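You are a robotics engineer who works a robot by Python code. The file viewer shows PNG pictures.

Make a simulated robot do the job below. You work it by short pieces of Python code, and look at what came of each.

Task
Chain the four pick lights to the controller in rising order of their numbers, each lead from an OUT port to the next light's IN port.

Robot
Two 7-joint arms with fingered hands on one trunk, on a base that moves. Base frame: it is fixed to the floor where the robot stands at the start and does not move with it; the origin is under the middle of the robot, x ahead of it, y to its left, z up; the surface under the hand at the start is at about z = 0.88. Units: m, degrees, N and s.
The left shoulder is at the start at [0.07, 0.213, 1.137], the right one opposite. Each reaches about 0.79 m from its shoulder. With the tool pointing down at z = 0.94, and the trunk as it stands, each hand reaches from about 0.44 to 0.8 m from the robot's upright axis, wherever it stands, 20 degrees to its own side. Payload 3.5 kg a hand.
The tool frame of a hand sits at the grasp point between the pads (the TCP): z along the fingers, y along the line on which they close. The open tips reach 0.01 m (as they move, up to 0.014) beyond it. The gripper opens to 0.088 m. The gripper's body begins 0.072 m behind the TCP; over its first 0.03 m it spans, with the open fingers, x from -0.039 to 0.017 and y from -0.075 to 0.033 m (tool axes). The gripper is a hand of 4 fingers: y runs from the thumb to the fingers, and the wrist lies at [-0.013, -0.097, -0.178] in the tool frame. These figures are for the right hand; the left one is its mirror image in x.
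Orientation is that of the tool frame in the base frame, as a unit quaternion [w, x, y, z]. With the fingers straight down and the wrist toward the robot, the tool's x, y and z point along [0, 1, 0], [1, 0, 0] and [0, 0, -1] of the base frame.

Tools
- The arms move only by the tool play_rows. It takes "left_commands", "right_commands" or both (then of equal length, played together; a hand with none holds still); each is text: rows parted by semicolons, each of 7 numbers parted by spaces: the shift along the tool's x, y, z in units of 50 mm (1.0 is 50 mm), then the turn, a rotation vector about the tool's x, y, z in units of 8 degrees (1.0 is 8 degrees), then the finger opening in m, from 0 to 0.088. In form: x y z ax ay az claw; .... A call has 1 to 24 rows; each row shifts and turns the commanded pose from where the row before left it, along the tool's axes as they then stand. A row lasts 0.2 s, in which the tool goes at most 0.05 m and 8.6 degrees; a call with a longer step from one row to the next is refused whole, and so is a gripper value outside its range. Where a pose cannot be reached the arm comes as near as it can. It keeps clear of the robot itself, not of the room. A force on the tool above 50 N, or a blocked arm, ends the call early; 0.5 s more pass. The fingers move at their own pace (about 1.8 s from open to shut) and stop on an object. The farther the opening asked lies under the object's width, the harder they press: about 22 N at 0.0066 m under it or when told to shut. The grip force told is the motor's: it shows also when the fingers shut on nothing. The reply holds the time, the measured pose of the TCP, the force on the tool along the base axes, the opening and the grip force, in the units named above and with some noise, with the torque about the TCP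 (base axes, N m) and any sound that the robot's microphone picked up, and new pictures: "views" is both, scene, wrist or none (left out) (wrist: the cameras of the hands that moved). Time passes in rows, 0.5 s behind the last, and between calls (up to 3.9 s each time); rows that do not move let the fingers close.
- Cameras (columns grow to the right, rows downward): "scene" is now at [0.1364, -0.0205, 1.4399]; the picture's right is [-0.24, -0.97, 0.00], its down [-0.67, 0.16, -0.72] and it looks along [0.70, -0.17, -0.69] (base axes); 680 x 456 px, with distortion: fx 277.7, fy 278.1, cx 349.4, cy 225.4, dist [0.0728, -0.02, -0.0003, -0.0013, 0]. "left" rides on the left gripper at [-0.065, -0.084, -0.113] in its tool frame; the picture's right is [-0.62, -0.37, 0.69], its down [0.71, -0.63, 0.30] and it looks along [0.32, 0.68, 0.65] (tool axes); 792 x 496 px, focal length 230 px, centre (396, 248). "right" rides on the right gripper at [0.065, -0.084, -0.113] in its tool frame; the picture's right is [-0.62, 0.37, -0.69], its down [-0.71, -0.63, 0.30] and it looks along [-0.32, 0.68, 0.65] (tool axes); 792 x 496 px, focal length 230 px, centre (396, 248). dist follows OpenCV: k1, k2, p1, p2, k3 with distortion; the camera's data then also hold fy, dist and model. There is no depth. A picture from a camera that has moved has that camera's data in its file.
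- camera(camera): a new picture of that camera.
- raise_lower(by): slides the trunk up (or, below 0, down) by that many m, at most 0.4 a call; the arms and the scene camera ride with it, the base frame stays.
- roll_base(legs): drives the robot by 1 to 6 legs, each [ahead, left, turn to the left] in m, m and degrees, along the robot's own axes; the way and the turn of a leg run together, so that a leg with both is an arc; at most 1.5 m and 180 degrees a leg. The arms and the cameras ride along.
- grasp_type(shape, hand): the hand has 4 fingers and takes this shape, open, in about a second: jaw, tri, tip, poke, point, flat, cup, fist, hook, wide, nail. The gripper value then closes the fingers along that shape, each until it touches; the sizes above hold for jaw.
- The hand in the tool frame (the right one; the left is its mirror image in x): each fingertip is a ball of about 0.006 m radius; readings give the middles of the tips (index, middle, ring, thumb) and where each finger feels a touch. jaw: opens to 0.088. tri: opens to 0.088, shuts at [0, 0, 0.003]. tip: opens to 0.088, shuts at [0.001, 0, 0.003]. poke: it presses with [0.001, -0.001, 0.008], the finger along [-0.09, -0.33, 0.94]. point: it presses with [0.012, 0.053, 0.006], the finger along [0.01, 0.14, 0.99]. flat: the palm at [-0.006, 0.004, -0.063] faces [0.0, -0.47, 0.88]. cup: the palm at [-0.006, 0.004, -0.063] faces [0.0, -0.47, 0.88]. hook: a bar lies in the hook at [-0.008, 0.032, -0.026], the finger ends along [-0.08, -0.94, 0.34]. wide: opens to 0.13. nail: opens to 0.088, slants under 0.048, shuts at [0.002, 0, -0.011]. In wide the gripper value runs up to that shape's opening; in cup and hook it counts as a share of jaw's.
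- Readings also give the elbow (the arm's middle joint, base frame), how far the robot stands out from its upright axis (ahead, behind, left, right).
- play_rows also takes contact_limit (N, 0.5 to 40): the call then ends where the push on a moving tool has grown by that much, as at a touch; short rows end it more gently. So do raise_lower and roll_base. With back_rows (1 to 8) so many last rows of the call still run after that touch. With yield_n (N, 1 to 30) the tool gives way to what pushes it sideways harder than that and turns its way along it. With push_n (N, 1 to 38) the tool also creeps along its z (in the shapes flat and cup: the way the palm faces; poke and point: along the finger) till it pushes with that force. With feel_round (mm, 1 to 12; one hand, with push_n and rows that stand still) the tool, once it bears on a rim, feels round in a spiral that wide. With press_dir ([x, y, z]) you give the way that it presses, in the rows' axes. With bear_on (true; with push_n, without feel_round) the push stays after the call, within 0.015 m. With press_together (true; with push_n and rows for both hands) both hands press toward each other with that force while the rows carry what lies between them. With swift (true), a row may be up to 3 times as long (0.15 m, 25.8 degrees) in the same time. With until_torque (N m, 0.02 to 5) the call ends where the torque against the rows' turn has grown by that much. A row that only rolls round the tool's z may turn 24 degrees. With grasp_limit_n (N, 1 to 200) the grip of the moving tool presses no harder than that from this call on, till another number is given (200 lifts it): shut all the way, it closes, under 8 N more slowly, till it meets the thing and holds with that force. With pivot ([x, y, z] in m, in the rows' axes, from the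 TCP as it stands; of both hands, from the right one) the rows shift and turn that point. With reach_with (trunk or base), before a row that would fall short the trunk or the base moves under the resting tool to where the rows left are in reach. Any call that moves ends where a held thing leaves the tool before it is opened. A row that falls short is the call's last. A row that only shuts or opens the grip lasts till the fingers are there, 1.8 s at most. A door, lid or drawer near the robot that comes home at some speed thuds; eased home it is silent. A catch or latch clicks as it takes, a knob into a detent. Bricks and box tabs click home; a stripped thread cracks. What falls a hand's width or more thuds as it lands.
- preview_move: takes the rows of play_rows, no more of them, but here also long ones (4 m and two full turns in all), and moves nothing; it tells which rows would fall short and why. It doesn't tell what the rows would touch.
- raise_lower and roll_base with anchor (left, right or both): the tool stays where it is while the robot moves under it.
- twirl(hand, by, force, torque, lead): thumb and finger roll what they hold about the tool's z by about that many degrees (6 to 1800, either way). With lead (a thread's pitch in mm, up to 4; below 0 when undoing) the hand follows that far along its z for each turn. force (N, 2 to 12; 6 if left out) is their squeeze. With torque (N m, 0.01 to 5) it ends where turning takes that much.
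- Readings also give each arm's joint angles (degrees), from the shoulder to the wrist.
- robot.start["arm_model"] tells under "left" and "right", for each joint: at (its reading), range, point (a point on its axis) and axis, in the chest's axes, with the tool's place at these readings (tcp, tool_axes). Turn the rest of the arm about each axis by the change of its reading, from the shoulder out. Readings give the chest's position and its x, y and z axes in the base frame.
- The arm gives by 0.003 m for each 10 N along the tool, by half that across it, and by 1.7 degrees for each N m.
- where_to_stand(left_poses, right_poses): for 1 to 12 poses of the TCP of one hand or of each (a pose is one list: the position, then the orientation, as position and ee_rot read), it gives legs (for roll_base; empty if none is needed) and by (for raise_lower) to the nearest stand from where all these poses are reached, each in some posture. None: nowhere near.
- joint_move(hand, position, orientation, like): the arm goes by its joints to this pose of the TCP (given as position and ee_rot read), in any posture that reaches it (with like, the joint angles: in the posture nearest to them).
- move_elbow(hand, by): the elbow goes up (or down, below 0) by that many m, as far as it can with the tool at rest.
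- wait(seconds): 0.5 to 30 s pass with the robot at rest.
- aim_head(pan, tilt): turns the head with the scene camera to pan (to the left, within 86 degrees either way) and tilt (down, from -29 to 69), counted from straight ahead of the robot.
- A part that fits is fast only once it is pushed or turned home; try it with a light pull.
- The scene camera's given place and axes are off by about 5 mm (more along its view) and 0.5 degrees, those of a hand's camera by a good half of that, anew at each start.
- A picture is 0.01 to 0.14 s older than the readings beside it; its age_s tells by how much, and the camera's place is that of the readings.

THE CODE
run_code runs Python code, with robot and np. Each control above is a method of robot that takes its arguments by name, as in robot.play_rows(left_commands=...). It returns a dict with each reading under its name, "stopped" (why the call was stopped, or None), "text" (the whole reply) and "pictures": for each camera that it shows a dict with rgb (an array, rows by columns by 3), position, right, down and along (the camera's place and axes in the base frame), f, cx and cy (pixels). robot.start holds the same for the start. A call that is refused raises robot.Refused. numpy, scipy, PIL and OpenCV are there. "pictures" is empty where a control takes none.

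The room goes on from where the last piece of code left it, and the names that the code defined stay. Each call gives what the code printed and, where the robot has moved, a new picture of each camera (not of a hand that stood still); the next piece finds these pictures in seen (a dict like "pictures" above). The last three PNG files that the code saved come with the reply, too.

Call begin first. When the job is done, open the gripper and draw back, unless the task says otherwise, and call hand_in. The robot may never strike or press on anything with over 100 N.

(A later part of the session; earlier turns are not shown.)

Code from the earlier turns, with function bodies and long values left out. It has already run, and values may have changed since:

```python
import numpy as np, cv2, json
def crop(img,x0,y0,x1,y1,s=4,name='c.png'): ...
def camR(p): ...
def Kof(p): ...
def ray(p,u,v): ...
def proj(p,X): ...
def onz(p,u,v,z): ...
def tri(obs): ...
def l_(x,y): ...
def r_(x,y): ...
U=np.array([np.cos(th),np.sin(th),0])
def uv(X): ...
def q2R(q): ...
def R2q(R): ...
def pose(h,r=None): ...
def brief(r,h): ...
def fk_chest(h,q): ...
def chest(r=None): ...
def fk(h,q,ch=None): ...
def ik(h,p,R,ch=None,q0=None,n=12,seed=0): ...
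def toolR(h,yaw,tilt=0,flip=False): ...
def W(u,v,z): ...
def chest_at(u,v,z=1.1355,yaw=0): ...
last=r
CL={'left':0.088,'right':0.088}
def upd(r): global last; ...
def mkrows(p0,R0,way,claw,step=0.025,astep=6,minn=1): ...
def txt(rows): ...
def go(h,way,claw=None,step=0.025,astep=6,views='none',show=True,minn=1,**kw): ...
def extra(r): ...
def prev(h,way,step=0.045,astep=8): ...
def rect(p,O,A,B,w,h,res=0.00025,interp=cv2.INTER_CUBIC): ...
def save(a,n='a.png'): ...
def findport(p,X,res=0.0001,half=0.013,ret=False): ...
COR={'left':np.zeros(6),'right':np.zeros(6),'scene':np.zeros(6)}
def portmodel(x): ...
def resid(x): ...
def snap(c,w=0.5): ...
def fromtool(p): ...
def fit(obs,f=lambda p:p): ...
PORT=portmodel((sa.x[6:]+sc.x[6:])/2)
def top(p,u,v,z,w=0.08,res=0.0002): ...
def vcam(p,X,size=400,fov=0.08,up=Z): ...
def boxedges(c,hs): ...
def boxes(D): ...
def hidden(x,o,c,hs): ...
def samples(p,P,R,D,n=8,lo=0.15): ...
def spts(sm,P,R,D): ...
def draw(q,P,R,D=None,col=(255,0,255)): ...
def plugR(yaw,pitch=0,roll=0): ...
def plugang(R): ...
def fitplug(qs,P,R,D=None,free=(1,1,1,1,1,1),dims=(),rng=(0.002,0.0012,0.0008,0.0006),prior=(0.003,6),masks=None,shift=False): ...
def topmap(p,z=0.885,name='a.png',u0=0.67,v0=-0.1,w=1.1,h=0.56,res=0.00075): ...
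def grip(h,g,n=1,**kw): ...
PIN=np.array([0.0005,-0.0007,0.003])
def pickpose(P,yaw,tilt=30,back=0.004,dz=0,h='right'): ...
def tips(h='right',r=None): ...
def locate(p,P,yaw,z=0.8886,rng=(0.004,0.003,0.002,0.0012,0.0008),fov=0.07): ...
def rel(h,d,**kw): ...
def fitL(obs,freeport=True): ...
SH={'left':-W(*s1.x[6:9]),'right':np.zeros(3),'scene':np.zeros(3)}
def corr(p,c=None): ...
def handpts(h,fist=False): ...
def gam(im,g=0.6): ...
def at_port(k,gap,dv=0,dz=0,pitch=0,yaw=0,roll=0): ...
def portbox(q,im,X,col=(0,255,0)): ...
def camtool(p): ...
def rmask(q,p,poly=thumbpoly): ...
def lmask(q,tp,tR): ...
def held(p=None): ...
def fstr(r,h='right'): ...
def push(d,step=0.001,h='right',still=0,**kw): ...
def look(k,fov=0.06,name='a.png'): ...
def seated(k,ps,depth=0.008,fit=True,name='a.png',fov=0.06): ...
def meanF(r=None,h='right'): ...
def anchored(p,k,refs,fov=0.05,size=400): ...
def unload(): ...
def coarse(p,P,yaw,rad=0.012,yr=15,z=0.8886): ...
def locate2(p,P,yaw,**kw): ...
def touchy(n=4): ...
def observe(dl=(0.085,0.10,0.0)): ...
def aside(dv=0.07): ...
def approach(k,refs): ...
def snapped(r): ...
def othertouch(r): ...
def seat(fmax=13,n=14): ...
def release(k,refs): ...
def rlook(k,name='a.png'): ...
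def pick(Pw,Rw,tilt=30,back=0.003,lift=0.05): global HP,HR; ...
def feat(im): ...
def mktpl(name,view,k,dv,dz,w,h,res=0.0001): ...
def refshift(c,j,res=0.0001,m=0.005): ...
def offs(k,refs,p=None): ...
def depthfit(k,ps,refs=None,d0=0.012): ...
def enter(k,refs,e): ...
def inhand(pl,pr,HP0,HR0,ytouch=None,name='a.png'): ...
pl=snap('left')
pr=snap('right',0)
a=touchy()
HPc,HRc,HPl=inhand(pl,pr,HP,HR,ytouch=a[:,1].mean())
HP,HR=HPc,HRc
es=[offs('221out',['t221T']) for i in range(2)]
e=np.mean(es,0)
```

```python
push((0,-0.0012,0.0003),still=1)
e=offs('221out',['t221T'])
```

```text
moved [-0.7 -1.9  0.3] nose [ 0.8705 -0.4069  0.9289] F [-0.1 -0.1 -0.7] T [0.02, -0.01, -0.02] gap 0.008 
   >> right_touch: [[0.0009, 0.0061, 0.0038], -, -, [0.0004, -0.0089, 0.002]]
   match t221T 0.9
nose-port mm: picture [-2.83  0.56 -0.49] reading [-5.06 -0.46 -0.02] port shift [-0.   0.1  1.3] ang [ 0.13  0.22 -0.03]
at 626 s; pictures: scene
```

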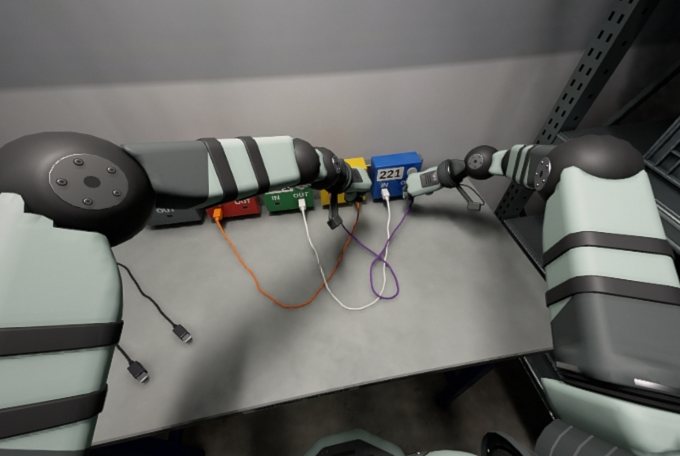

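```python
r=push((0.012,0,0.0002),step=0.001,contact_limit=2.5)
e=offs('221out',['t221T']);rlook('221out')
```

```text
moved [ 8.1 -0.   1.4] nose [ 0.8784 -0.4068  0.9302] F [ 0.   1.6 -0.3] T [0.05, 0.01, 0.03] gap 0.0083 stopped in row 10 (right hand): the force on the tool change
   >> right_touch: [[0.0009, 0.0069, 0.0034], -, -, [0.0015, -0.0089, 0.0024]]
   match t221T 0.69
nose-port mm: picture [3.44 0.71 0.86] reading [ 3.11 -0.47  1.38] port shift [ 0.   0.6 -0.7] ang [0.24 0.06 0.02]
at 629 s; pictures: scene, right, a.png
```

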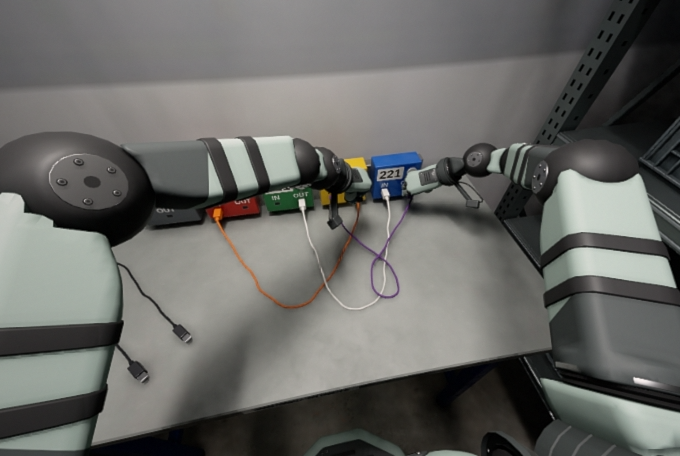

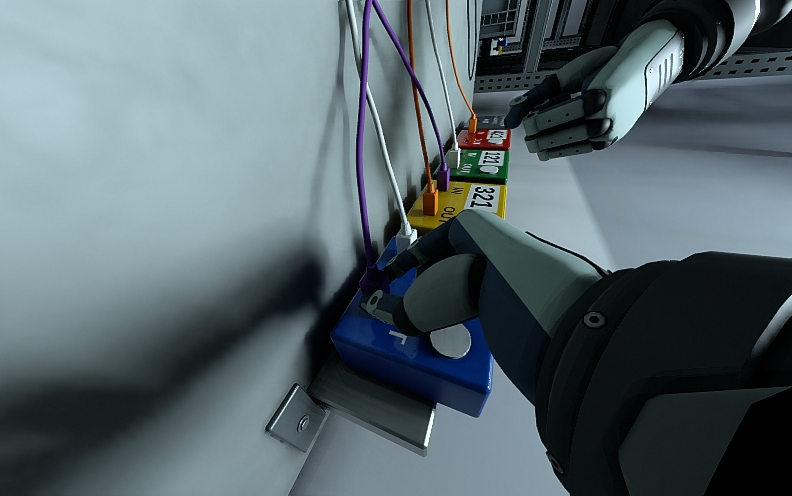

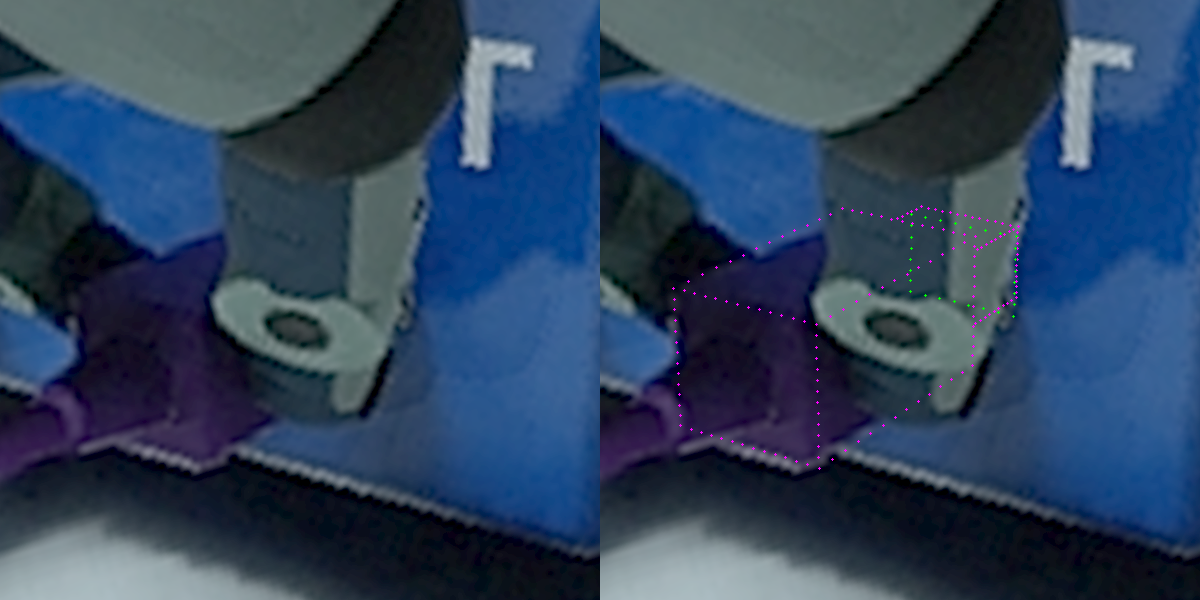

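```python
for i in range(3):
    r=push((0.0015,0,0),step=0.002,still=3)
    if meanF()[0]<-5.5: break
look('221out');
```

```text
moved [0.1 0.  0.1] nose [ 0.8786 -0.4068  0.9303] F [-2.8  0.5 -0.6] T [0.02, 0.0, -0.01] gap 0.0082 
   >> right_mean force: [-2.24, 0.9, -0.12]
   >> right_touch: [[0.0004, 0.0069, 0.0036], -, -, [0.0009, -0.0087, 0.002]]
moved [ 0.5  1.  -1.5] nose [ 0.8791 -0.4058  0.9288] F [-4.2  0.7 -0.9] T [0.0, -0.01, 0.0] gap 0.0082 
   >> right_mean force: [-3.94, 1.18, 0.07]
   >> right_touch: [[0.0011, 0.007, 0.0033], -, -, [0.0007, -0.0096, 0.0022]]
moved [ 1.  -1.2  0.8] nose [ 0.88   -0.407   0.9296] F [-2.8  1.5  0.3] T [0.02, 0.0, 0.01] gap 0.0082 
   >> right_mean force: [-3.28, 2.07, -0.07]
   >> right_touch: [[0.0013, 0.0072, 0.003], -, -, [0.0008, -0.0088, 0.0027]]
at 632 s; pictures: scene, right, a.png
```

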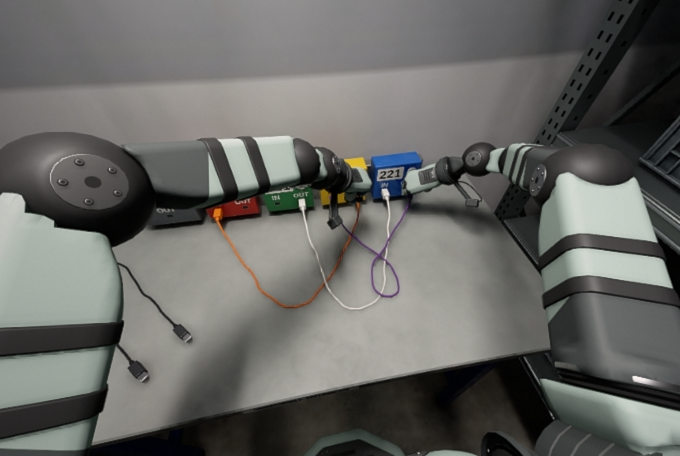

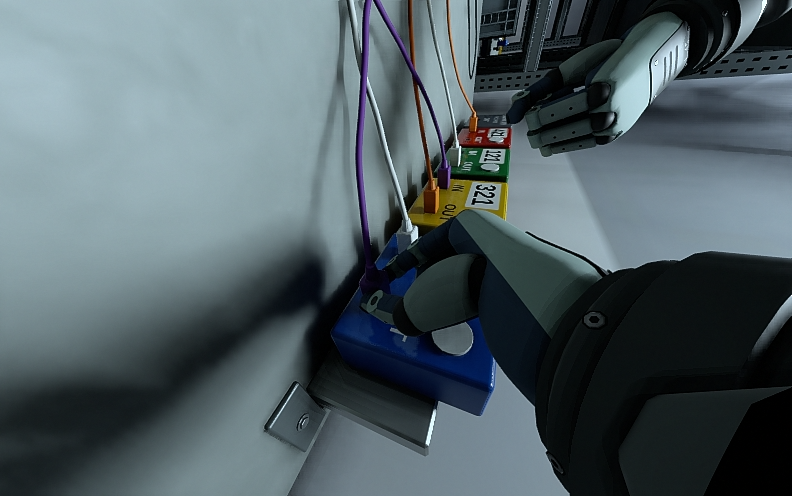

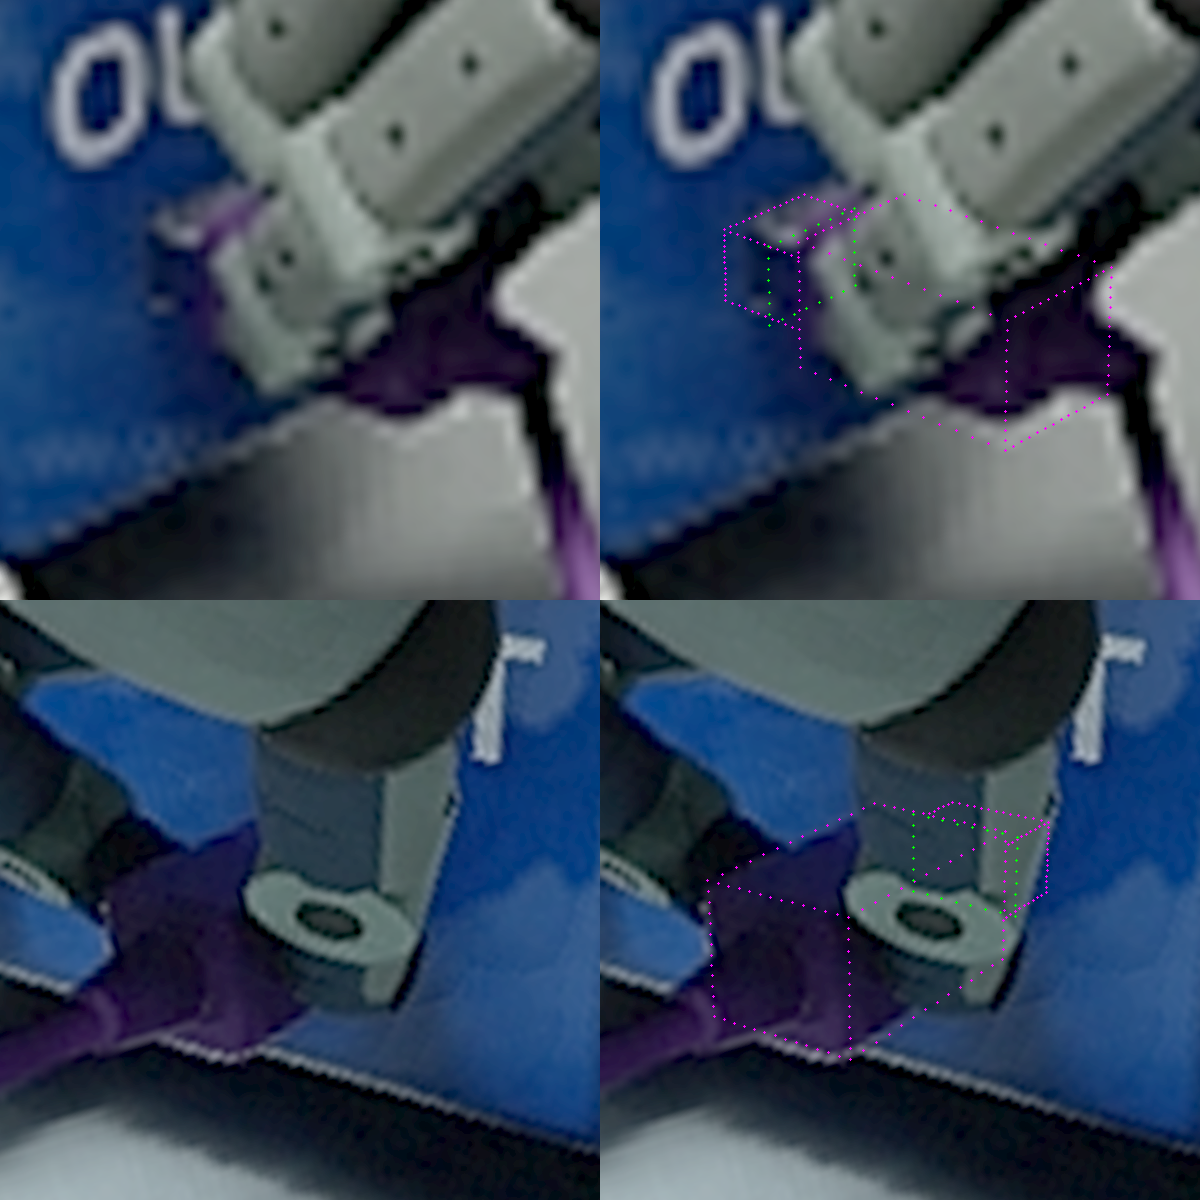

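```python
push((0,0.0003,0),still=2)
ok=seat();print(ok)
look('221out');
```

```text
moved [-0.2 -0.2  0. ] nose [ 0.8799 -0.4072  0.9296] F [-4.1  0.9  0. ] T [0.02, 0.03, 0.01] gap 0.0082 
   >> right_mean force: [-3.54, 1.71, -0.01]
   >> right_touch: [[-0.0003, 0.0071, 0.0029], -, -, [-0.0002, -0.0096, 0.0021]]
moved [ 2.8  0.5 -0.4] nose [ 0.8826 -0.4067  0.9292] F [-4.8  1.8  0.8] T [0.01, 0.03, 0.05] gap 0.0082 
   >> right_mean force: [-4.94, 1.65, -0.15]
   >> right_touch: [[0.0004, 0.0071, 0.0033], -, -, [0.0003, -0.0087, 0.0021]]
moved [0.5 0.3 0. ] nose [ 0.8831 -0.4065  0.9292] F [-6.3  0.3  1.3] T [0.02, 0.02, 0.0] gap 0.0082 
   >> right_mean force: [-5.72, 1.21, 0.17]
   >> right_touch: [[0.0014, 0.0071, 0.0029], -, -, [-0.0002, -0.0088, 0.0022]]
moved [0.5 1.4 0. ] nose [ 0.8836 -0.4051  0.9292] F [-8.5  0.2  0.8] T [-0.03, 0.04, 0.0] gap 0.0082 
   >> right_mean force: [-8.01, 1.47, -0.22]
   >> right_touch: [[0.0011, 0.0071, 0.0028], -, -, [0.0013, -0.0087, 0.0021]]
moved [0.7 0.3 0.2] nose [ 0.8843 -0.4048  0.9292] F [-8.9  0.9  0. ] T [0.0, 0.03, 0.0] gap 0.0082 
   >> right_mean force: [-9.92, 1.71, 0.38]
   >> right_touch: [[0.0014, 0.0072, 0.0029], -, -, [0.0013, -0.009, 0.0023]]
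moved [ 3.2 -0.6 -0.1] nose [ 0.8875 -0.4054  0.9291] F [-7.9  1.4 -0.1] T [-0.01, 0.01, 0.04] gap 0.0082 
   >> right_mean force: [-9.92, 2.14, 0.54]
   >> right_touch: [[0.0009, 0.0072, 0.0024], -, -, [0.0009, -0.009, 0.0022]]
moved [ 0.9 -0.6  0.4] nose [ 0.8884 -0.406   0.9296] F [-9.  -0.1  0.5] T [0.03, 0.0, 0.04] gap 0.0083 
   >> right_mean force: [-9.39, 1.67, 0.63]
   >> right_touch: [[0.0016, 0.0074, 0.0028], -, -, [0.0011, -0.009, 0.0019]]
   >> heard: snap
True
at 639 s; pictures: scene, right, a.png
```

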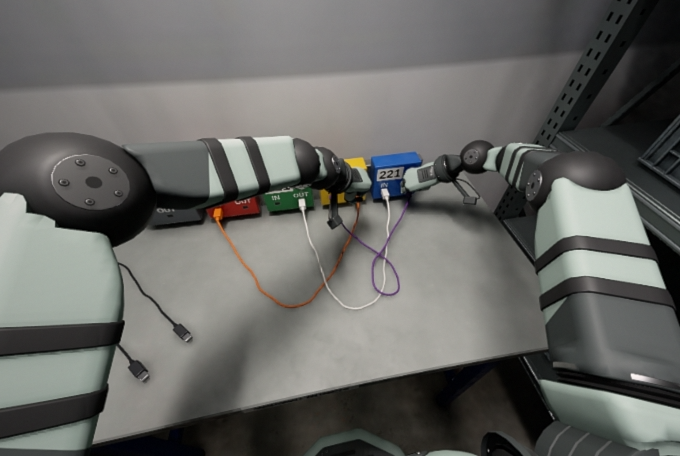

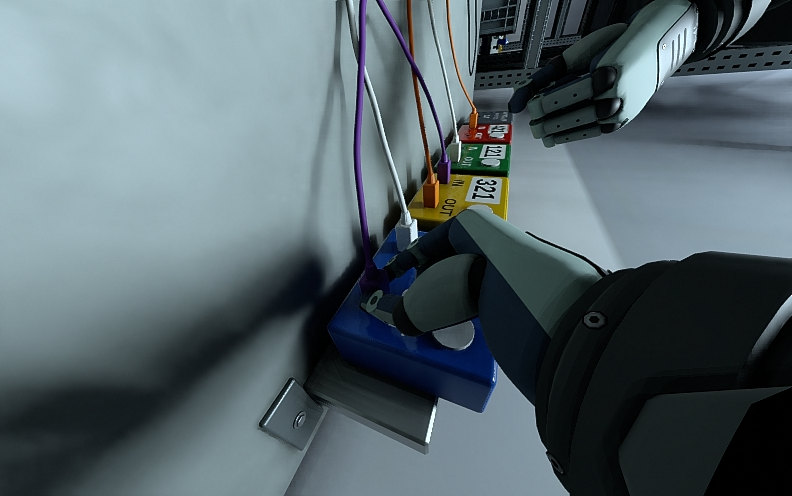

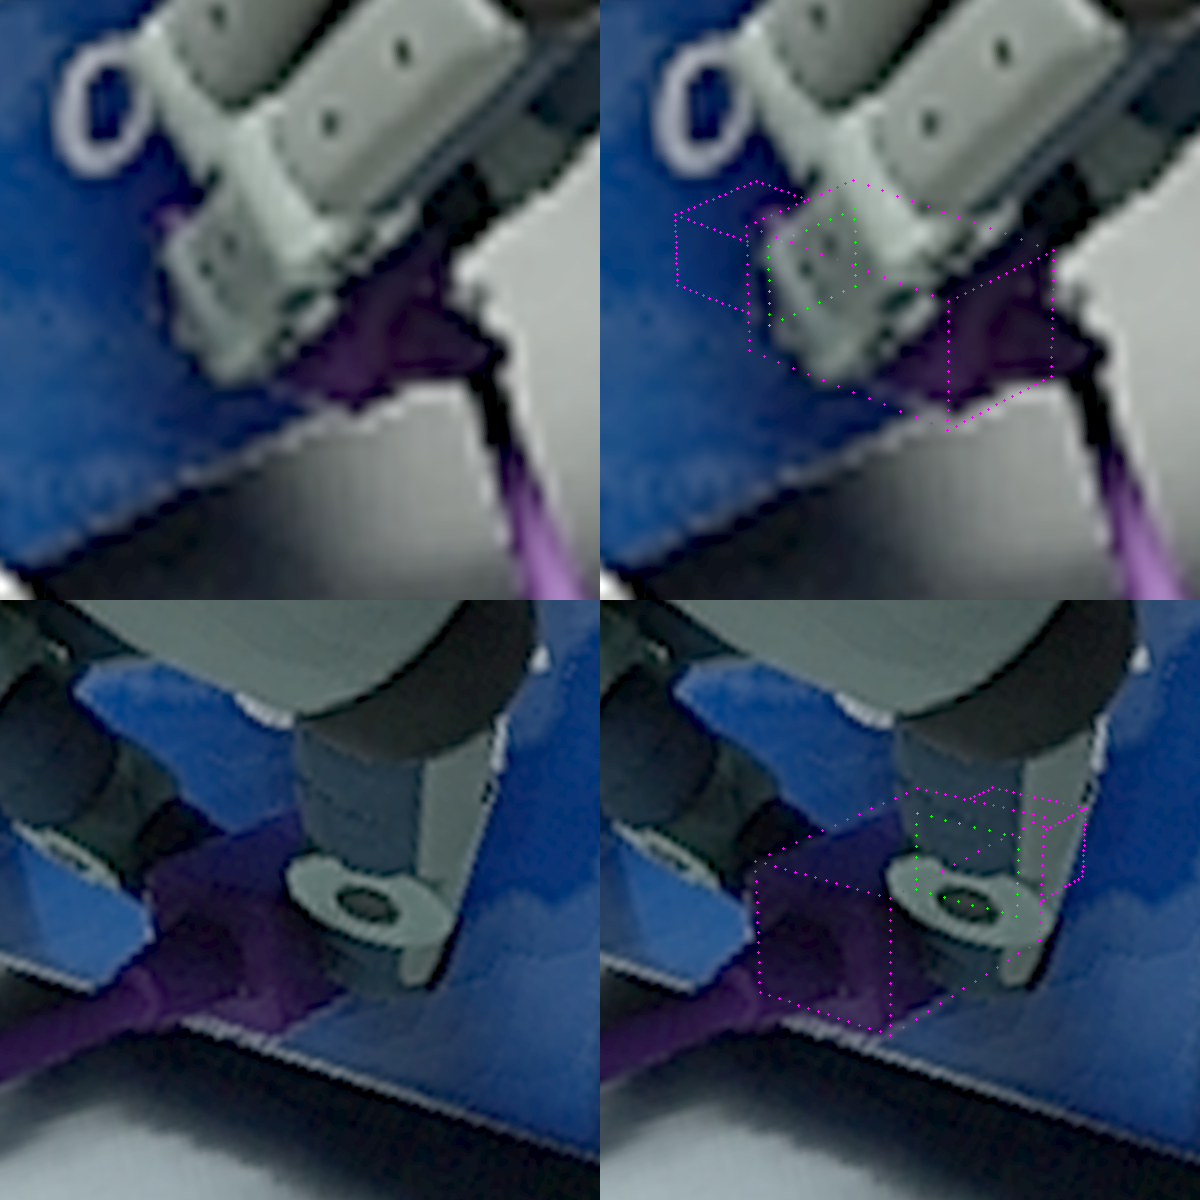

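```python
upd(robot.wait(seconds=0.5))
print(meanF())
release('221out',['t221T'])
```

```text
[-8.9975  0.5778  0.2   ]
moved [-0.5 -0.8 -0.8] nose [ 0.8879 -0.4068  0.9289] F [ 1.3  0.2 -1.9] T [0.03, -0.01, 0.0] gap 0.0076 
   >> right_mean force: [0.54, -0.51, -2.0]
   >> right_touch: [[0.0007, 0.0068, 0.0034], -, -, [-0.0005, -0.0091, 0.002]]
right uv [ 0.857  -0.4061  0.9325] F(uv) [ 0.2 -0.3  0.3] T [0.01, 0.02, -0.03] gap 0.0281 gf 0.0 stop None t 642.4
   >> left_mean force: [-0.13, -0.23, 0.21]
   >> right_mean force: [0.58, 0.09, -0.66]
   >> right joints allow a turn about the tool's z of: [210.0, -130.0]
moved [-12.3   1.1   2.8] nose [ 0.8742 -0.4056  0.9328] F [-0.   0.3  0.1] T [0.0, 0.0, -0.01] gap 0.0281 
moved [-7.1 -1.1 35. ] nose [ 0.8671 -0.4066  0.9679] F [0.2 0.  0.4] T [0.01, 0.0, 0.0] gap 0.0281 
   match t221T 0.86
221out nose depth, dv, dz (mm) [12.1 -0.1 -0.1]
at 645 s; pictures: scene, right, a.png
```

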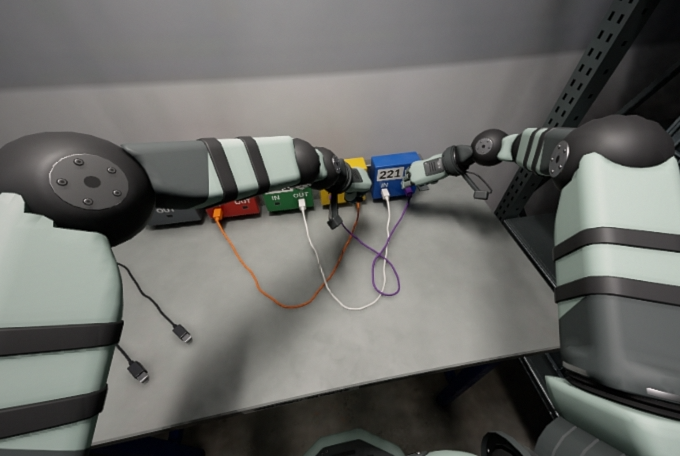

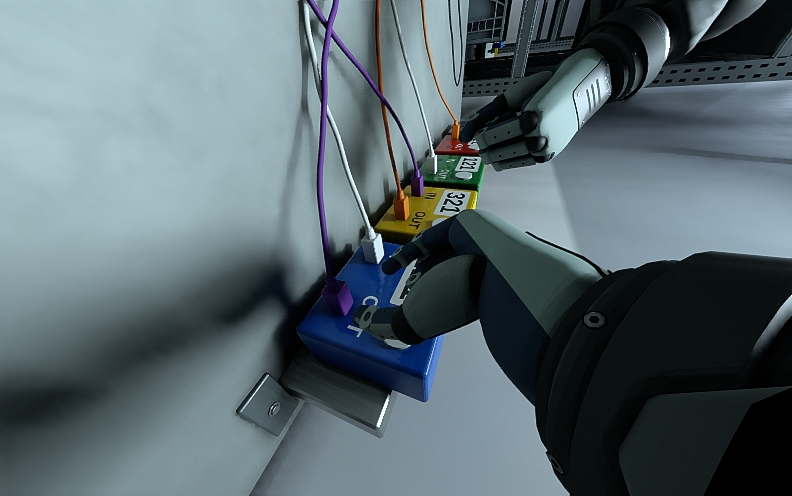

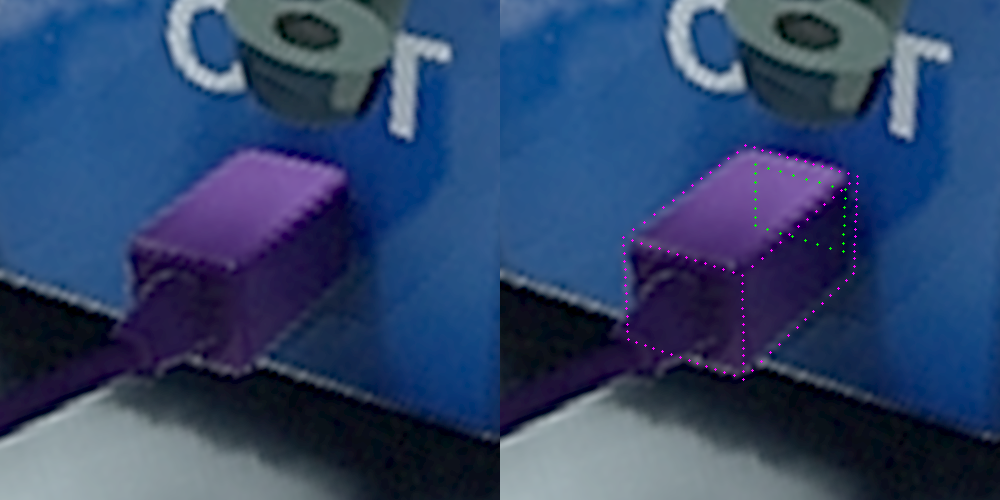

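```python
go('right',[(W(0.78,-0.39,1.01),toolR('right',-5,30)),(W(0.72,-0.36,1.06),toolR('right',-40,25))])
go('left',[(W(0.76,-0.12,1.05),toolR('left',25,25)),(W(0.72,0.02,1.10),toolR('left',60,20))])
print(robot.start['arm_model']['right'])
print(last['stands out'])
```

```text
right uv [ 0.7188 -0.3594  1.0593] F(uv) [0.  0.  0.1] T [0.01, -0.02, -0.03] gap 0.0281 gf 0.0 stop None t 647.4
   err mm [-1.2445  0.6155 -0.7   ] deg [ 0.1   0.25 -0.33] q [159.4, -8.2, -22.5, 116.0, -37.5, -4.0, -53.9]
   >> right joints allow a turn about the tool's z of: [30.0, -150.0]
left uv [0.7203 0.0203 1.1005] F(uv) [-0.1 -0.  -0.6] T [0.01, 0.03, -0.02] gap 0.0 gf 0.0 stop None t 651.2
   err mm [0.291  0.3329 0.5   ] deg [-0.13 -0.15  0.04] q [155.4, 23.3, 39.8, 110.4, 41.8, -8.7, -44.5]
   >> left joints allow a turn about the tool's z of: [170.0, -90.0]
{'at': [161.6, -16.47, -59.29, 97.97, -65.8, -29.94, 11.07], 'range': [[-66.0, 170.0], [-23.0, 147.0], [-147.0, 147.0], [2.0, 144.0], [-84.0, 84.0], [-115.0, 115.0], [-172.0, 172.0]], 'point': [[0.0669, -0.1451, 0.0004], [0.0669, -0.2126, 0.0004], [0.0935, -0.1875, 0.081], [0.1717, -0.1527, 0.2712], [0.2965, -0.3375, 0.2853], [0.3627, -0.3306, 0.2569], [0.3959, -0.3306, 0.2131]], 'axis': [[0.0, -1.0, 0.0003], [0.9497, -0.0001, -0.3131], [0.3003, 0.2837, 0.9107], [0.7712, 0.4897, -0.4068], [-0.3752, -0.1667, -0.9118], [0.1529, -0.9814, 0.1164], [0.605, -0.0002, -0.7962]], 'slides': [False, False, False, False, False, False, False], 'tcp': [0.4602, -0.3181, 0.0794], 'tool_axes': [[-0.0001, 1.0, -0.0003], [1.0, 0.0001, 0.004], [0.004, -0.0003, -1.0]]}
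[0.56, 0.265, 0.384, 0.316]
at 651 s; pictures: scene, right, left
```

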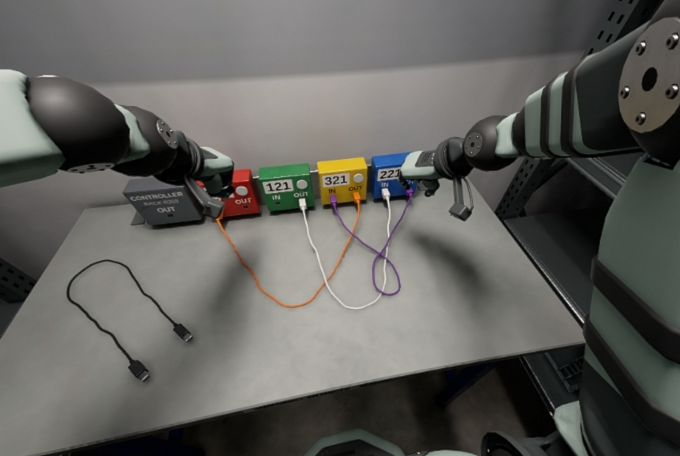

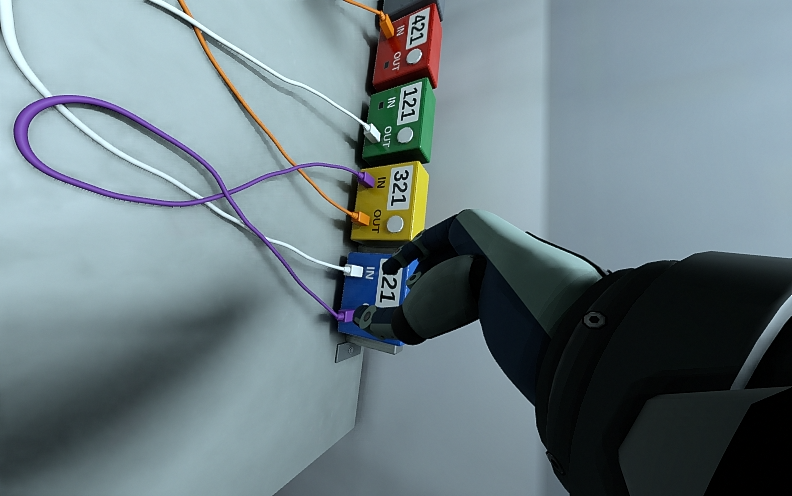

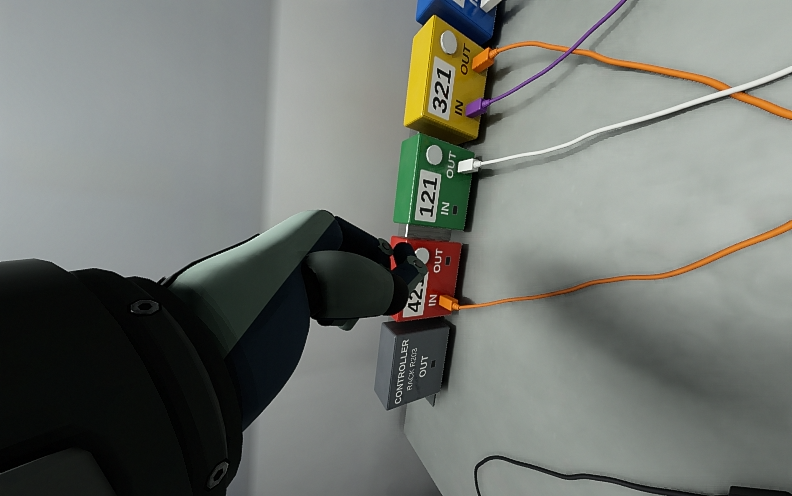

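```python
import time
t0=time.time()
B1=W(0.585,0.13,0.8886);B2=W(0.53,0.19,0.8886)
for (u,v,yw) in [(0.19,0.15,0),(0.1,0.15,0),(0.0,0.15,0),(0.1,0.15,-25),(0.1,0.15,25),(0.0,0.15,25)]:
    out=[]
    for P in (B1,B2):
        for tilt in (32,15):
            p,R=pickpose(P,-140,tilt,0.002)
            s=ik('right',p,R,chest_at(u,v,1.135,yw),n=5)
            out.append((round(s[0][0]),s[0][1].astype(int).tolist()) if s else None)
    print(u,v,yw,out)
print(time.time()-t0)
for (u,v,yw) in [(0.19,0.15,0),(0.19,0.1,0),(0.19,0.05,0),(0.17,0.15,20),(0.17,0.1,20)]:
    p,R=pickpose(PORT['ctl']-0.0135*U,0,32,0.002)
    s=ik('right',p,R,chest_at(u,v,1.135,yw),n=6)
    print('ctl',u,v,yw,s[:2])
```

```text
0.19 0.15 0 [None, None, None, None]
0.1 0.15 0 [None, None, None, None]
0.0 0.15 0 [None, (2, [66, -16, 123, 41, -19, 113, -118]), None, None]
0.1 0.15 -25 [None, None, None, None]
0.1 0.15 25 [(8, [119, -15, 17, 85, 69, -47, 39]), (17, [127, -6, 26, 104, 63, -29, 62]), (0, [119, -23, 25, 83, 76, -53, 43]), (10, [126, -13, 36, 102, 68, -35, 69])]
0.0 0.15 25 [(3, [101, -20, -13, 51, 64, -66, 21]), (16, [118, -7, 14, 77, 62, -35, 43]), None, (9, [119, -14, 22, 78, 68, -39, 49])]
13.107934713363647
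ctl 0.19 0.15 0 [(26.073507182771905, array([ 101.,    3.,   59.,   54.,   20.,  -20., -117.])), (24.967075322864908, array([ 103.,    2.,   53.,   55.,   14.,  -21., -111.]))]
ctl 0.19 0.1 0 [(16.25151866159389, array([  99.,   -7.,   58.,   43.,   21.,  -22., -115.])), (16.251499284488094, array([  99.,   -7.,   58.,   43.,   21.,  -22., -115.]))]
ctl 0.19 0.05 0 [(2.424053712688334, array([ 96., -21.,  41.,  26.,   9., -32., -97.])), (2.4240459486795025, array([ 96., -21.,  41.,  26.,   9., -32., -97.]))]
ctl 0.17 0.15 20 [(56.20704801479635, array([ 112.,   33.,   46.,   79.,   15.,  -10., -112.])), (56.1075803619904, array([ 109.,   35.,   52.,   78.,   20.,   -9., -116.]))]
ctl 0.17 0.1 20 [(49.48994356394343, array([ 108.,   26.,   53.,   72.,   20.,   -9., -111.])), (48.49040351920357, array([ 109.,   25.,   49.,   73.,   17.,   -9., -109.]))]
at 651 s; pictures: none, as the robot has not moved
```

```python
def lpose(P,yaw,tilt=10,back=0.0,dz=0):
    return pickpose(P,yaw+180,tilt,back=-back,dz=dz,h='left')
t0=time.time()
for (u,v,yw) in [(0.194,-0.138,0),(0.1,-0.138,0),(0.1,0.0,0),(0.05,0.05,0),(0.1,0.13,0)]:
    print(u,v,yw)
    for P,y in ((B1,-140),(B2,-140),(W(0.64,0.09,0.8886),-50),(W(0.56,0.0,0.8886),-60)):
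        out=[]
        for tilt in (0,20):
            p,R=lpose(P,y,tilt)
            s=ik('left',p,R,chest_at(u,v,1.135,yw),n=4)
            out.append((round(s[0][0]),s[0][1].astype(int).tolist(),uv(fk('left',s[0][1],chest_at(u,v,1.135,yw))[2][3]).round(2).tolist()) if s else None)
        print('   ',uv(P)[:2],y,out)
print(time.time()-t0)
```

```text
0.194 -0.138 0
    [0.585 0.13 ] -140 [(18, [108, 84, 69, 126, 50, -5, -97], [0.32, 0.37, 1.14]), (4, [105, 87, 70, 140, 47, 20, -103], [0.3, 0.37, 1.14])]
    [0.53 0.19] -140 [(15, [108, 102, 73, 129, 59, -12, -109], [0.23, 0.37, 1.12]), (1, [112, 110, 69, 143, 55, 9, -118], [0.19, 0.36, 1.1])]
    [0.64 0.09] -50 [(17, [134, 11, 28, 127, 55, 14, 48], [0.49, 0.12, 1.32]), (20, [130, -3, 29, 114, 62, -6, 39], [0.5, 0.05, 1.31])]
    [ 0.56 -0.  ] -60 [(2, [134, -4, 46, 142, 64, 13, 71], [0.49, 0.03, 1.33]), (10, [131, -13, 48, 128, 69, -7, 56], [0.49, -0.01, 1.31])]
0.1 -0.138 0
    [0.585 0.13 ] -140 [(39, [107, 68, 65, 105, 43, -11, -99], [0.3, 0.34, 1.16]), (24, [106, 71, 66, 120, 41, 14, -104], [0.29, 0.35, 1.16])]
    [0.53 0.19] -140 [(34, [115, 82, 60, 110, 49, -15, -108], [0.23, 0.36, 1.15]), (18, [106, 89, 69, 126, 45, 9, -115], [0.2, 0.37, 1.13])]
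    [0.64 0.09] -50 [(32, [127, 11, 28, 103, 52, 6, 32], [0.42, 0.12, 1.29]), (19, [121, -4, 25, 87, 62, -12, 21], [0.43, 0.04, 1.26])]
    [ 0.56 -0.  ] -60 [(23, [130, 2, 39, 121, 58, 11, 47], [0.41, 0.07, 1.31]), (13, [126, -10, 39, 106, 67, -7, 35], [0.41, 0.01, 1.29])]
0.1 0.0 0
    [0.585 0.13 ] -140 [(32, [105, 49, 67, 112, 39, 3, -78], [0.38, 0.42, 1.18]), (22, [102, 46, 71, 122, 48, 28, -79], [0.39, 0.41, 1.17])]
    [0.53 0.19] -140 [(20, [105, 66, 69, 124, 44, 3, -84], [0.31, 0.47, 1.16]), (9, [102, 64, 72, 135, 49, 29, -85], [0.32, 0.47, 1.16])]
    [0.64 0.09] -50 [(16, [120, -7, 41, 90, 64, -3, 40], [0.43, 0.16, 1.26]), (1, [112, -22, 33, 64, 75, -23, 17], [0.42, 0.09, 1.21])]
    [ 0.56 -0.  ] -60 [(7, [122, -16, 54, 100, 70, -1, 50], [0.41, 0.11, 1.27]), None]
0.05 0.05 0
    [0.585 0.13 ] -140 [(46, [104, 35, 66, 98, 37, -1, -75], [0.37, 0.41, 1.19]), (37, [102, 32, 70, 107, 45, 24, -78], [0.38, 0.4, 1.18])]
    [0.53 0.19] -140 [(31, [105, 51, 67, 113, 40, 3, -79], [0.32, 0.48, 1.18]), (20, [105, 48, 68, 124, 46, 28, -79], [0.33, 0.46, 1.18])]
    [0.64 0.09] -50 [(8, [110, -15, 44, 62, 70, -7, 26], [0.39, 0.17, 1.21]), (3, [65, -11, 122, 49, -17, 112, -127], [0.38, 0.18, 1.03])]
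    [ 0.56 -0.  ] -60 [(1, [114, -22, 55, 74, 75, -2, 33], [0.37, 0.13, 1.23]), None]
0.1 0.13 0
    [0.585 0.13 ] -140 [(38, [107, 25, 64, 106, 36, 9, -60], [0.44, 0.44, 1.21]), (32, [111, 14, 63, 112, 47, 28, -54], [0.44, 0.39, 1.23])]
    [0.53 0.19] -140 [(21, [104, 41, 70, 123, 43, 15, -63], [0.4, 0.52, 1.18]), (14, [114, 25, 60, 130, 50, 35, -50], [0.43, 0.45, 1.24])]
    [0.64 0.09] -50 [(0, [56, -8, 120, 75, -14, 115, -105], [0.41, 0.28, 0.99]), None]
    [ 0.56 -0.  ] -60 [None, None]
25.074875593185425
at 651 s; pictures: none, as the robot has not moved
```

```python
for (u,v,yw) in [(0.19,0.14,0),(0.1,0.14,0),(0.1,0.05,0),(0.19,0.05,0)]:
    print(u,v,yw)
    for P,y in ((W(0.65,0.10,0.8886),-50),(W(0.65,0.10,0.8886),-70),(W(0.56,0.04,0.8886),-60),(W(0.56,0.04,0.8886),-80)):
        p,R=pickpose(P,y,33,0.002)
        s=ik('right',p,R,chest_at(u,v,1.135,yw),n=4)
        print('   ',uv(P)[:2],y,(round(s[0][0]),s[0][1].astype(int).tolist(),uv(fk('right',s[0][1],chest_at(u,v,1.135,yw))[2][3]).round(2).tolist()) if s else None)
print(PIN,COR,SH,CL)
```

```text
0.19 0.14 0
    [0.65 0.1 ] -50 (19, [121, -4, 52, 121, 62, 34, -18], [0.52, -0.03, 1.27])
    [0.65 0.1 ] -70 (7, [122, -16, 52, 111, 72, 18, 2], [0.5, 0.03, 1.27])
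    [0.56 0.04] -60 (1, [129, -19, 51, 143, 74, 29, 27], [0.48, 0.04, 1.29])
    [0.56 0.04] -80 (2, [129, -21, 53, 133, 76, 10, 34], [0.48, 0.05, 1.29])
0.1 0.14 0
    [0.65 0.1 ] -50 (26, [109, 8, 60, 101, 58, 34, -51], [0.45, -0.09, 1.22])
    [0.65 0.1 ] -70 (15, [46, 7, 130, 96, 19, 100, -147], [0.39, -0.09, 0.94])
    [0.56 0.04] -60 (19, [125, -3, 45, 125, 62, 32, -8], [0.42, -0.04, 1.29])
    [0.56 0.04] -80 (10, [125, -13, 45, 115, 70, 15, 10], [0.41, 0.01, 1.28])
0.1 0.05 0
    [0.65 0.1 ] -50 (15, [105, -8, 64, 84, 63, 30, -49], [0.45, -0.1, 1.2])
    [0.65 0.1 ] -70 (16, [54, -6, 122, 79, 22, 99, -137], [0.41, -0.11, 0.98])
    [0.56 0.04] -60 (9, [121, -14, 55, 111, 70, 24, -7], [0.42, -0.07, 1.27])
    [0.56 0.04] -80 (0, [119, -23, 54, 97, 78, 8, 5], [0.4, -0.03, 1.25])
0.19 0.05 0
    [0.65 0.1 ] -50 (13, [39, 1, 124, 109, 25, 102, -150], [0.46, -0.14, 0.92])
    [0.65 0.1 ] -70 (2, [49, -2, 112, 99, 7, 113, -141], [0.49, -0.13, 0.95])
    [0.56 0.04] -60 (0, [122, -23, 63, 126, 84, 20, 18], [0.49, -0.02, 1.26])
    [0.56 0.04] -80 None
[ 0.0005 -0.0007  0.003 ] {'left': array([-0.0019,  0.0007,  0.005 , -0.0026, -0.0007, -0.0006]), 'right': array([ 0.003 ,  0.0009, -0.0033,  0.0041, -0.0034,  0.0029]), 'scene': array([0., 0., 0., 0., 0., 0.])} {'left': array([ 0.0018, -0.0013,  0.0041]), 'right': array([0., 0., 0.]), 'scene': array([0., 0., 0.])} {'left': 0.088, 'right': 0.03}
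at 651 s; pictures: none, as the robot has not moved
```

```python
r=upd(robot.roll_base(legs=[[-0.095,0,0]]));print(r['stopped'],uv(np.array(r['chest position'])),r['robot x, y, heading'])
r=upd(robot.grasp_type(shape='tip',hand='left'))
grip('left',0.036,1)
way=[(W(0.58,0.16,1.03),lpose(B2,-110,5)[1]),lpose(B2,-140,5,dz=0.06)]
prev('left',way)
```

```text
None [ 0.0988 -0.1377  1.1357] [0.079, -0.1483, -6.8]
every row is in reach
left fingertips at the last pose, as now bent (base frame): [[0.563, 0.104, 0.949], [0.552, 0.128, 0.992], [0.561, 0.138, 0.999], [0.537, 0.144, 0.949]]
at 656 s; pictures: scene, right, left
```

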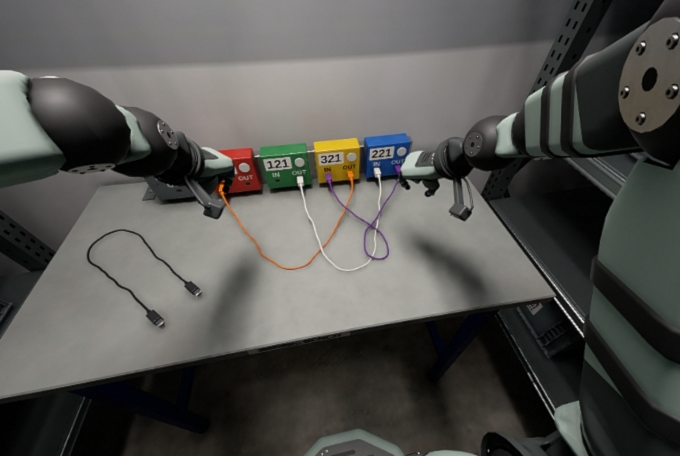

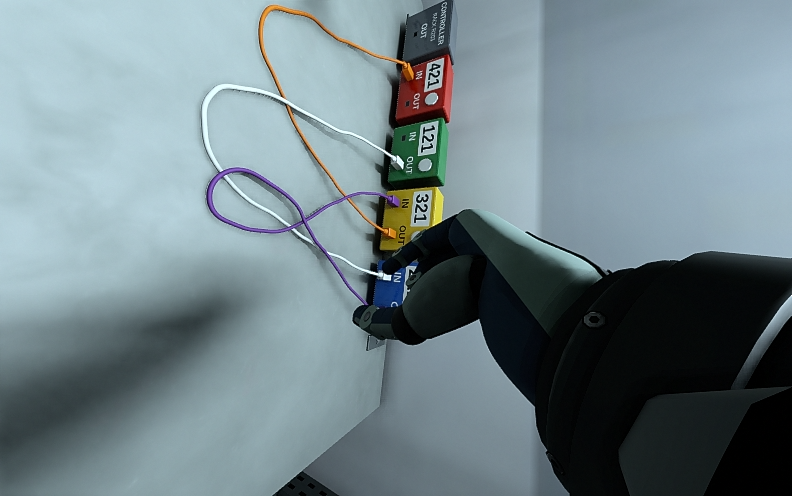

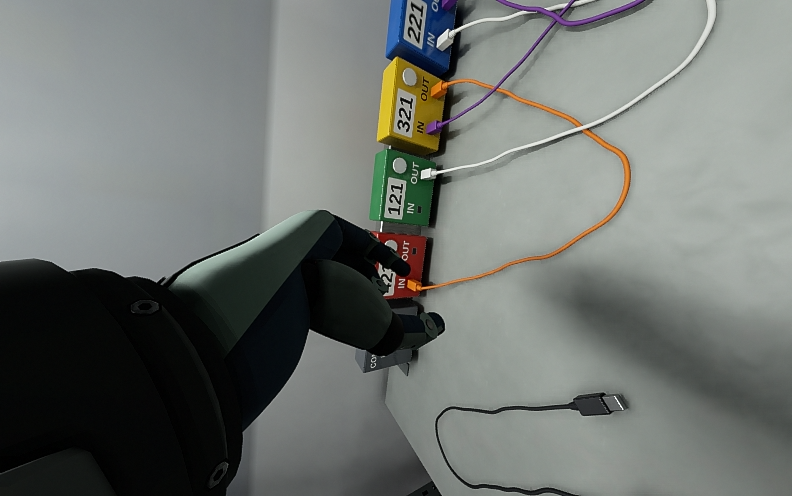

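```python
go('left',way)
print(last['stands out'],uv(np.array(last['left_elbow'])))
pl=snap('left')
Pw,Rw,im=locate2(pl,B2,-138,rad=0.02,yr=15)
save(gam(im,0.6))
```

```text
left uv [0.5306 0.1883 0.9512] F(uv) [ 0.9 -0.3  0.4] T [-0.01, -0.02, -0.05] gap 0.0332 gf 0.0 stop None t 658.6
   err mm [-0.0203 -1.3473 -0.4322] deg [-0.3   0.    0.38] q [162.7, 76.4, 17.7, 116.8, 45.4, -16.4, -100.5]
   >> left joints allow a turn about the tool's z of: [150.0, -290.0]
[0.559, 0.265, 0.571, 0.315] [0.2141 0.3624 1.2038]
plug [0.5302 0.1925 0.8886] [-136.2707   -0.        0.    ]
at 659 s; pictures: scene, left, a.png
```

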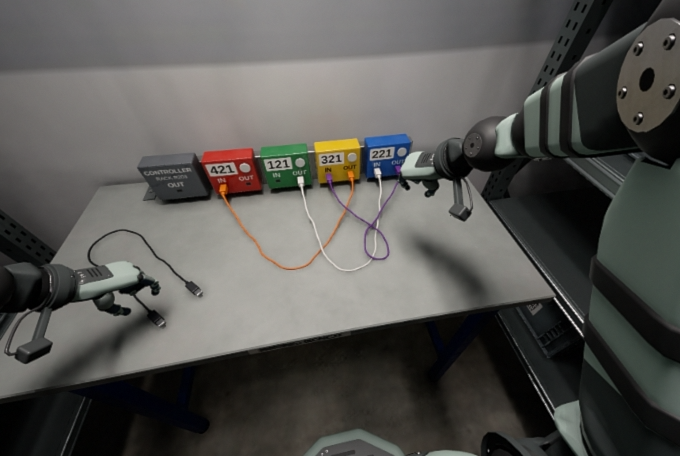

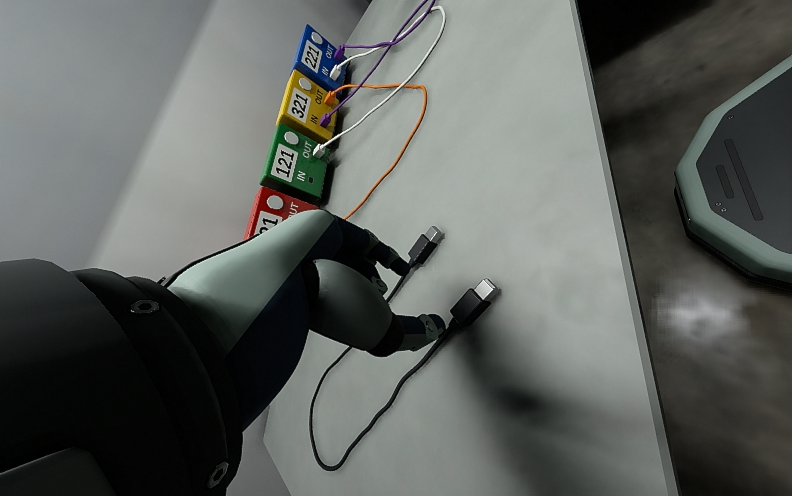

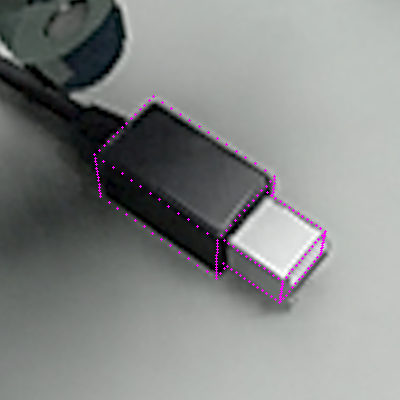

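```python
y=plugang(Rw)[0]
go('left',lpose(Pw,y,5,dz=0.028),step=0.012)
pl=snap('left')
Pw,Rw,im=locate(pl,Pw,y,rng=(0.002,0.0015,0.001,0.0008))
y=plugang(Rw)[0]
go('left',lpose(Pw,y,5,dz=0.001),step=0.005,contact_limit=2.5)
pl=snap('left');q=vcam(corr(pl),Pw,400,0.07)
save(gam(np.hstack([im,draw(q,Pw,Rw)]),0.6))
```

```text
left uv [0.532  0.1931 0.9198] F(uv) [-0.1 -0.8  0.1] T [0.0, -0.01, 0.01] gap 0.0332 gf 0.0 stop None t 660.7
   err mm [1.1562 0.9492 0.1678] deg [ 0.28  0.02 -0.32] q [156.6, 79.0, 19.8, 117.4, 44.5, -10.4, -100.7]
   >> left joints allow a turn about the tool's z of: [150.0, -280.0]
plug [0.5293 0.1922 0.8886] [-135.9406   -0.        0.    ]
left uv [0.5283 0.1923 0.8928] F(uv) [ 0.5 -0.8 -0.1] T [0.01, -0.03, 0.01] gap 0.0332 gf 0.1 stop None t 662.8
   err mm [-1.6579  0.4598  0.1678] deg [ 0.34  0.16 -0.28] q [152.2, 79.2, 18.3, 117.3, 39.8, -7.7, -102.2]
   >> left joints allow a turn about the tool's z of: [150.0, -280.0]
at 663 s; pictures: scene, left, a.png
```

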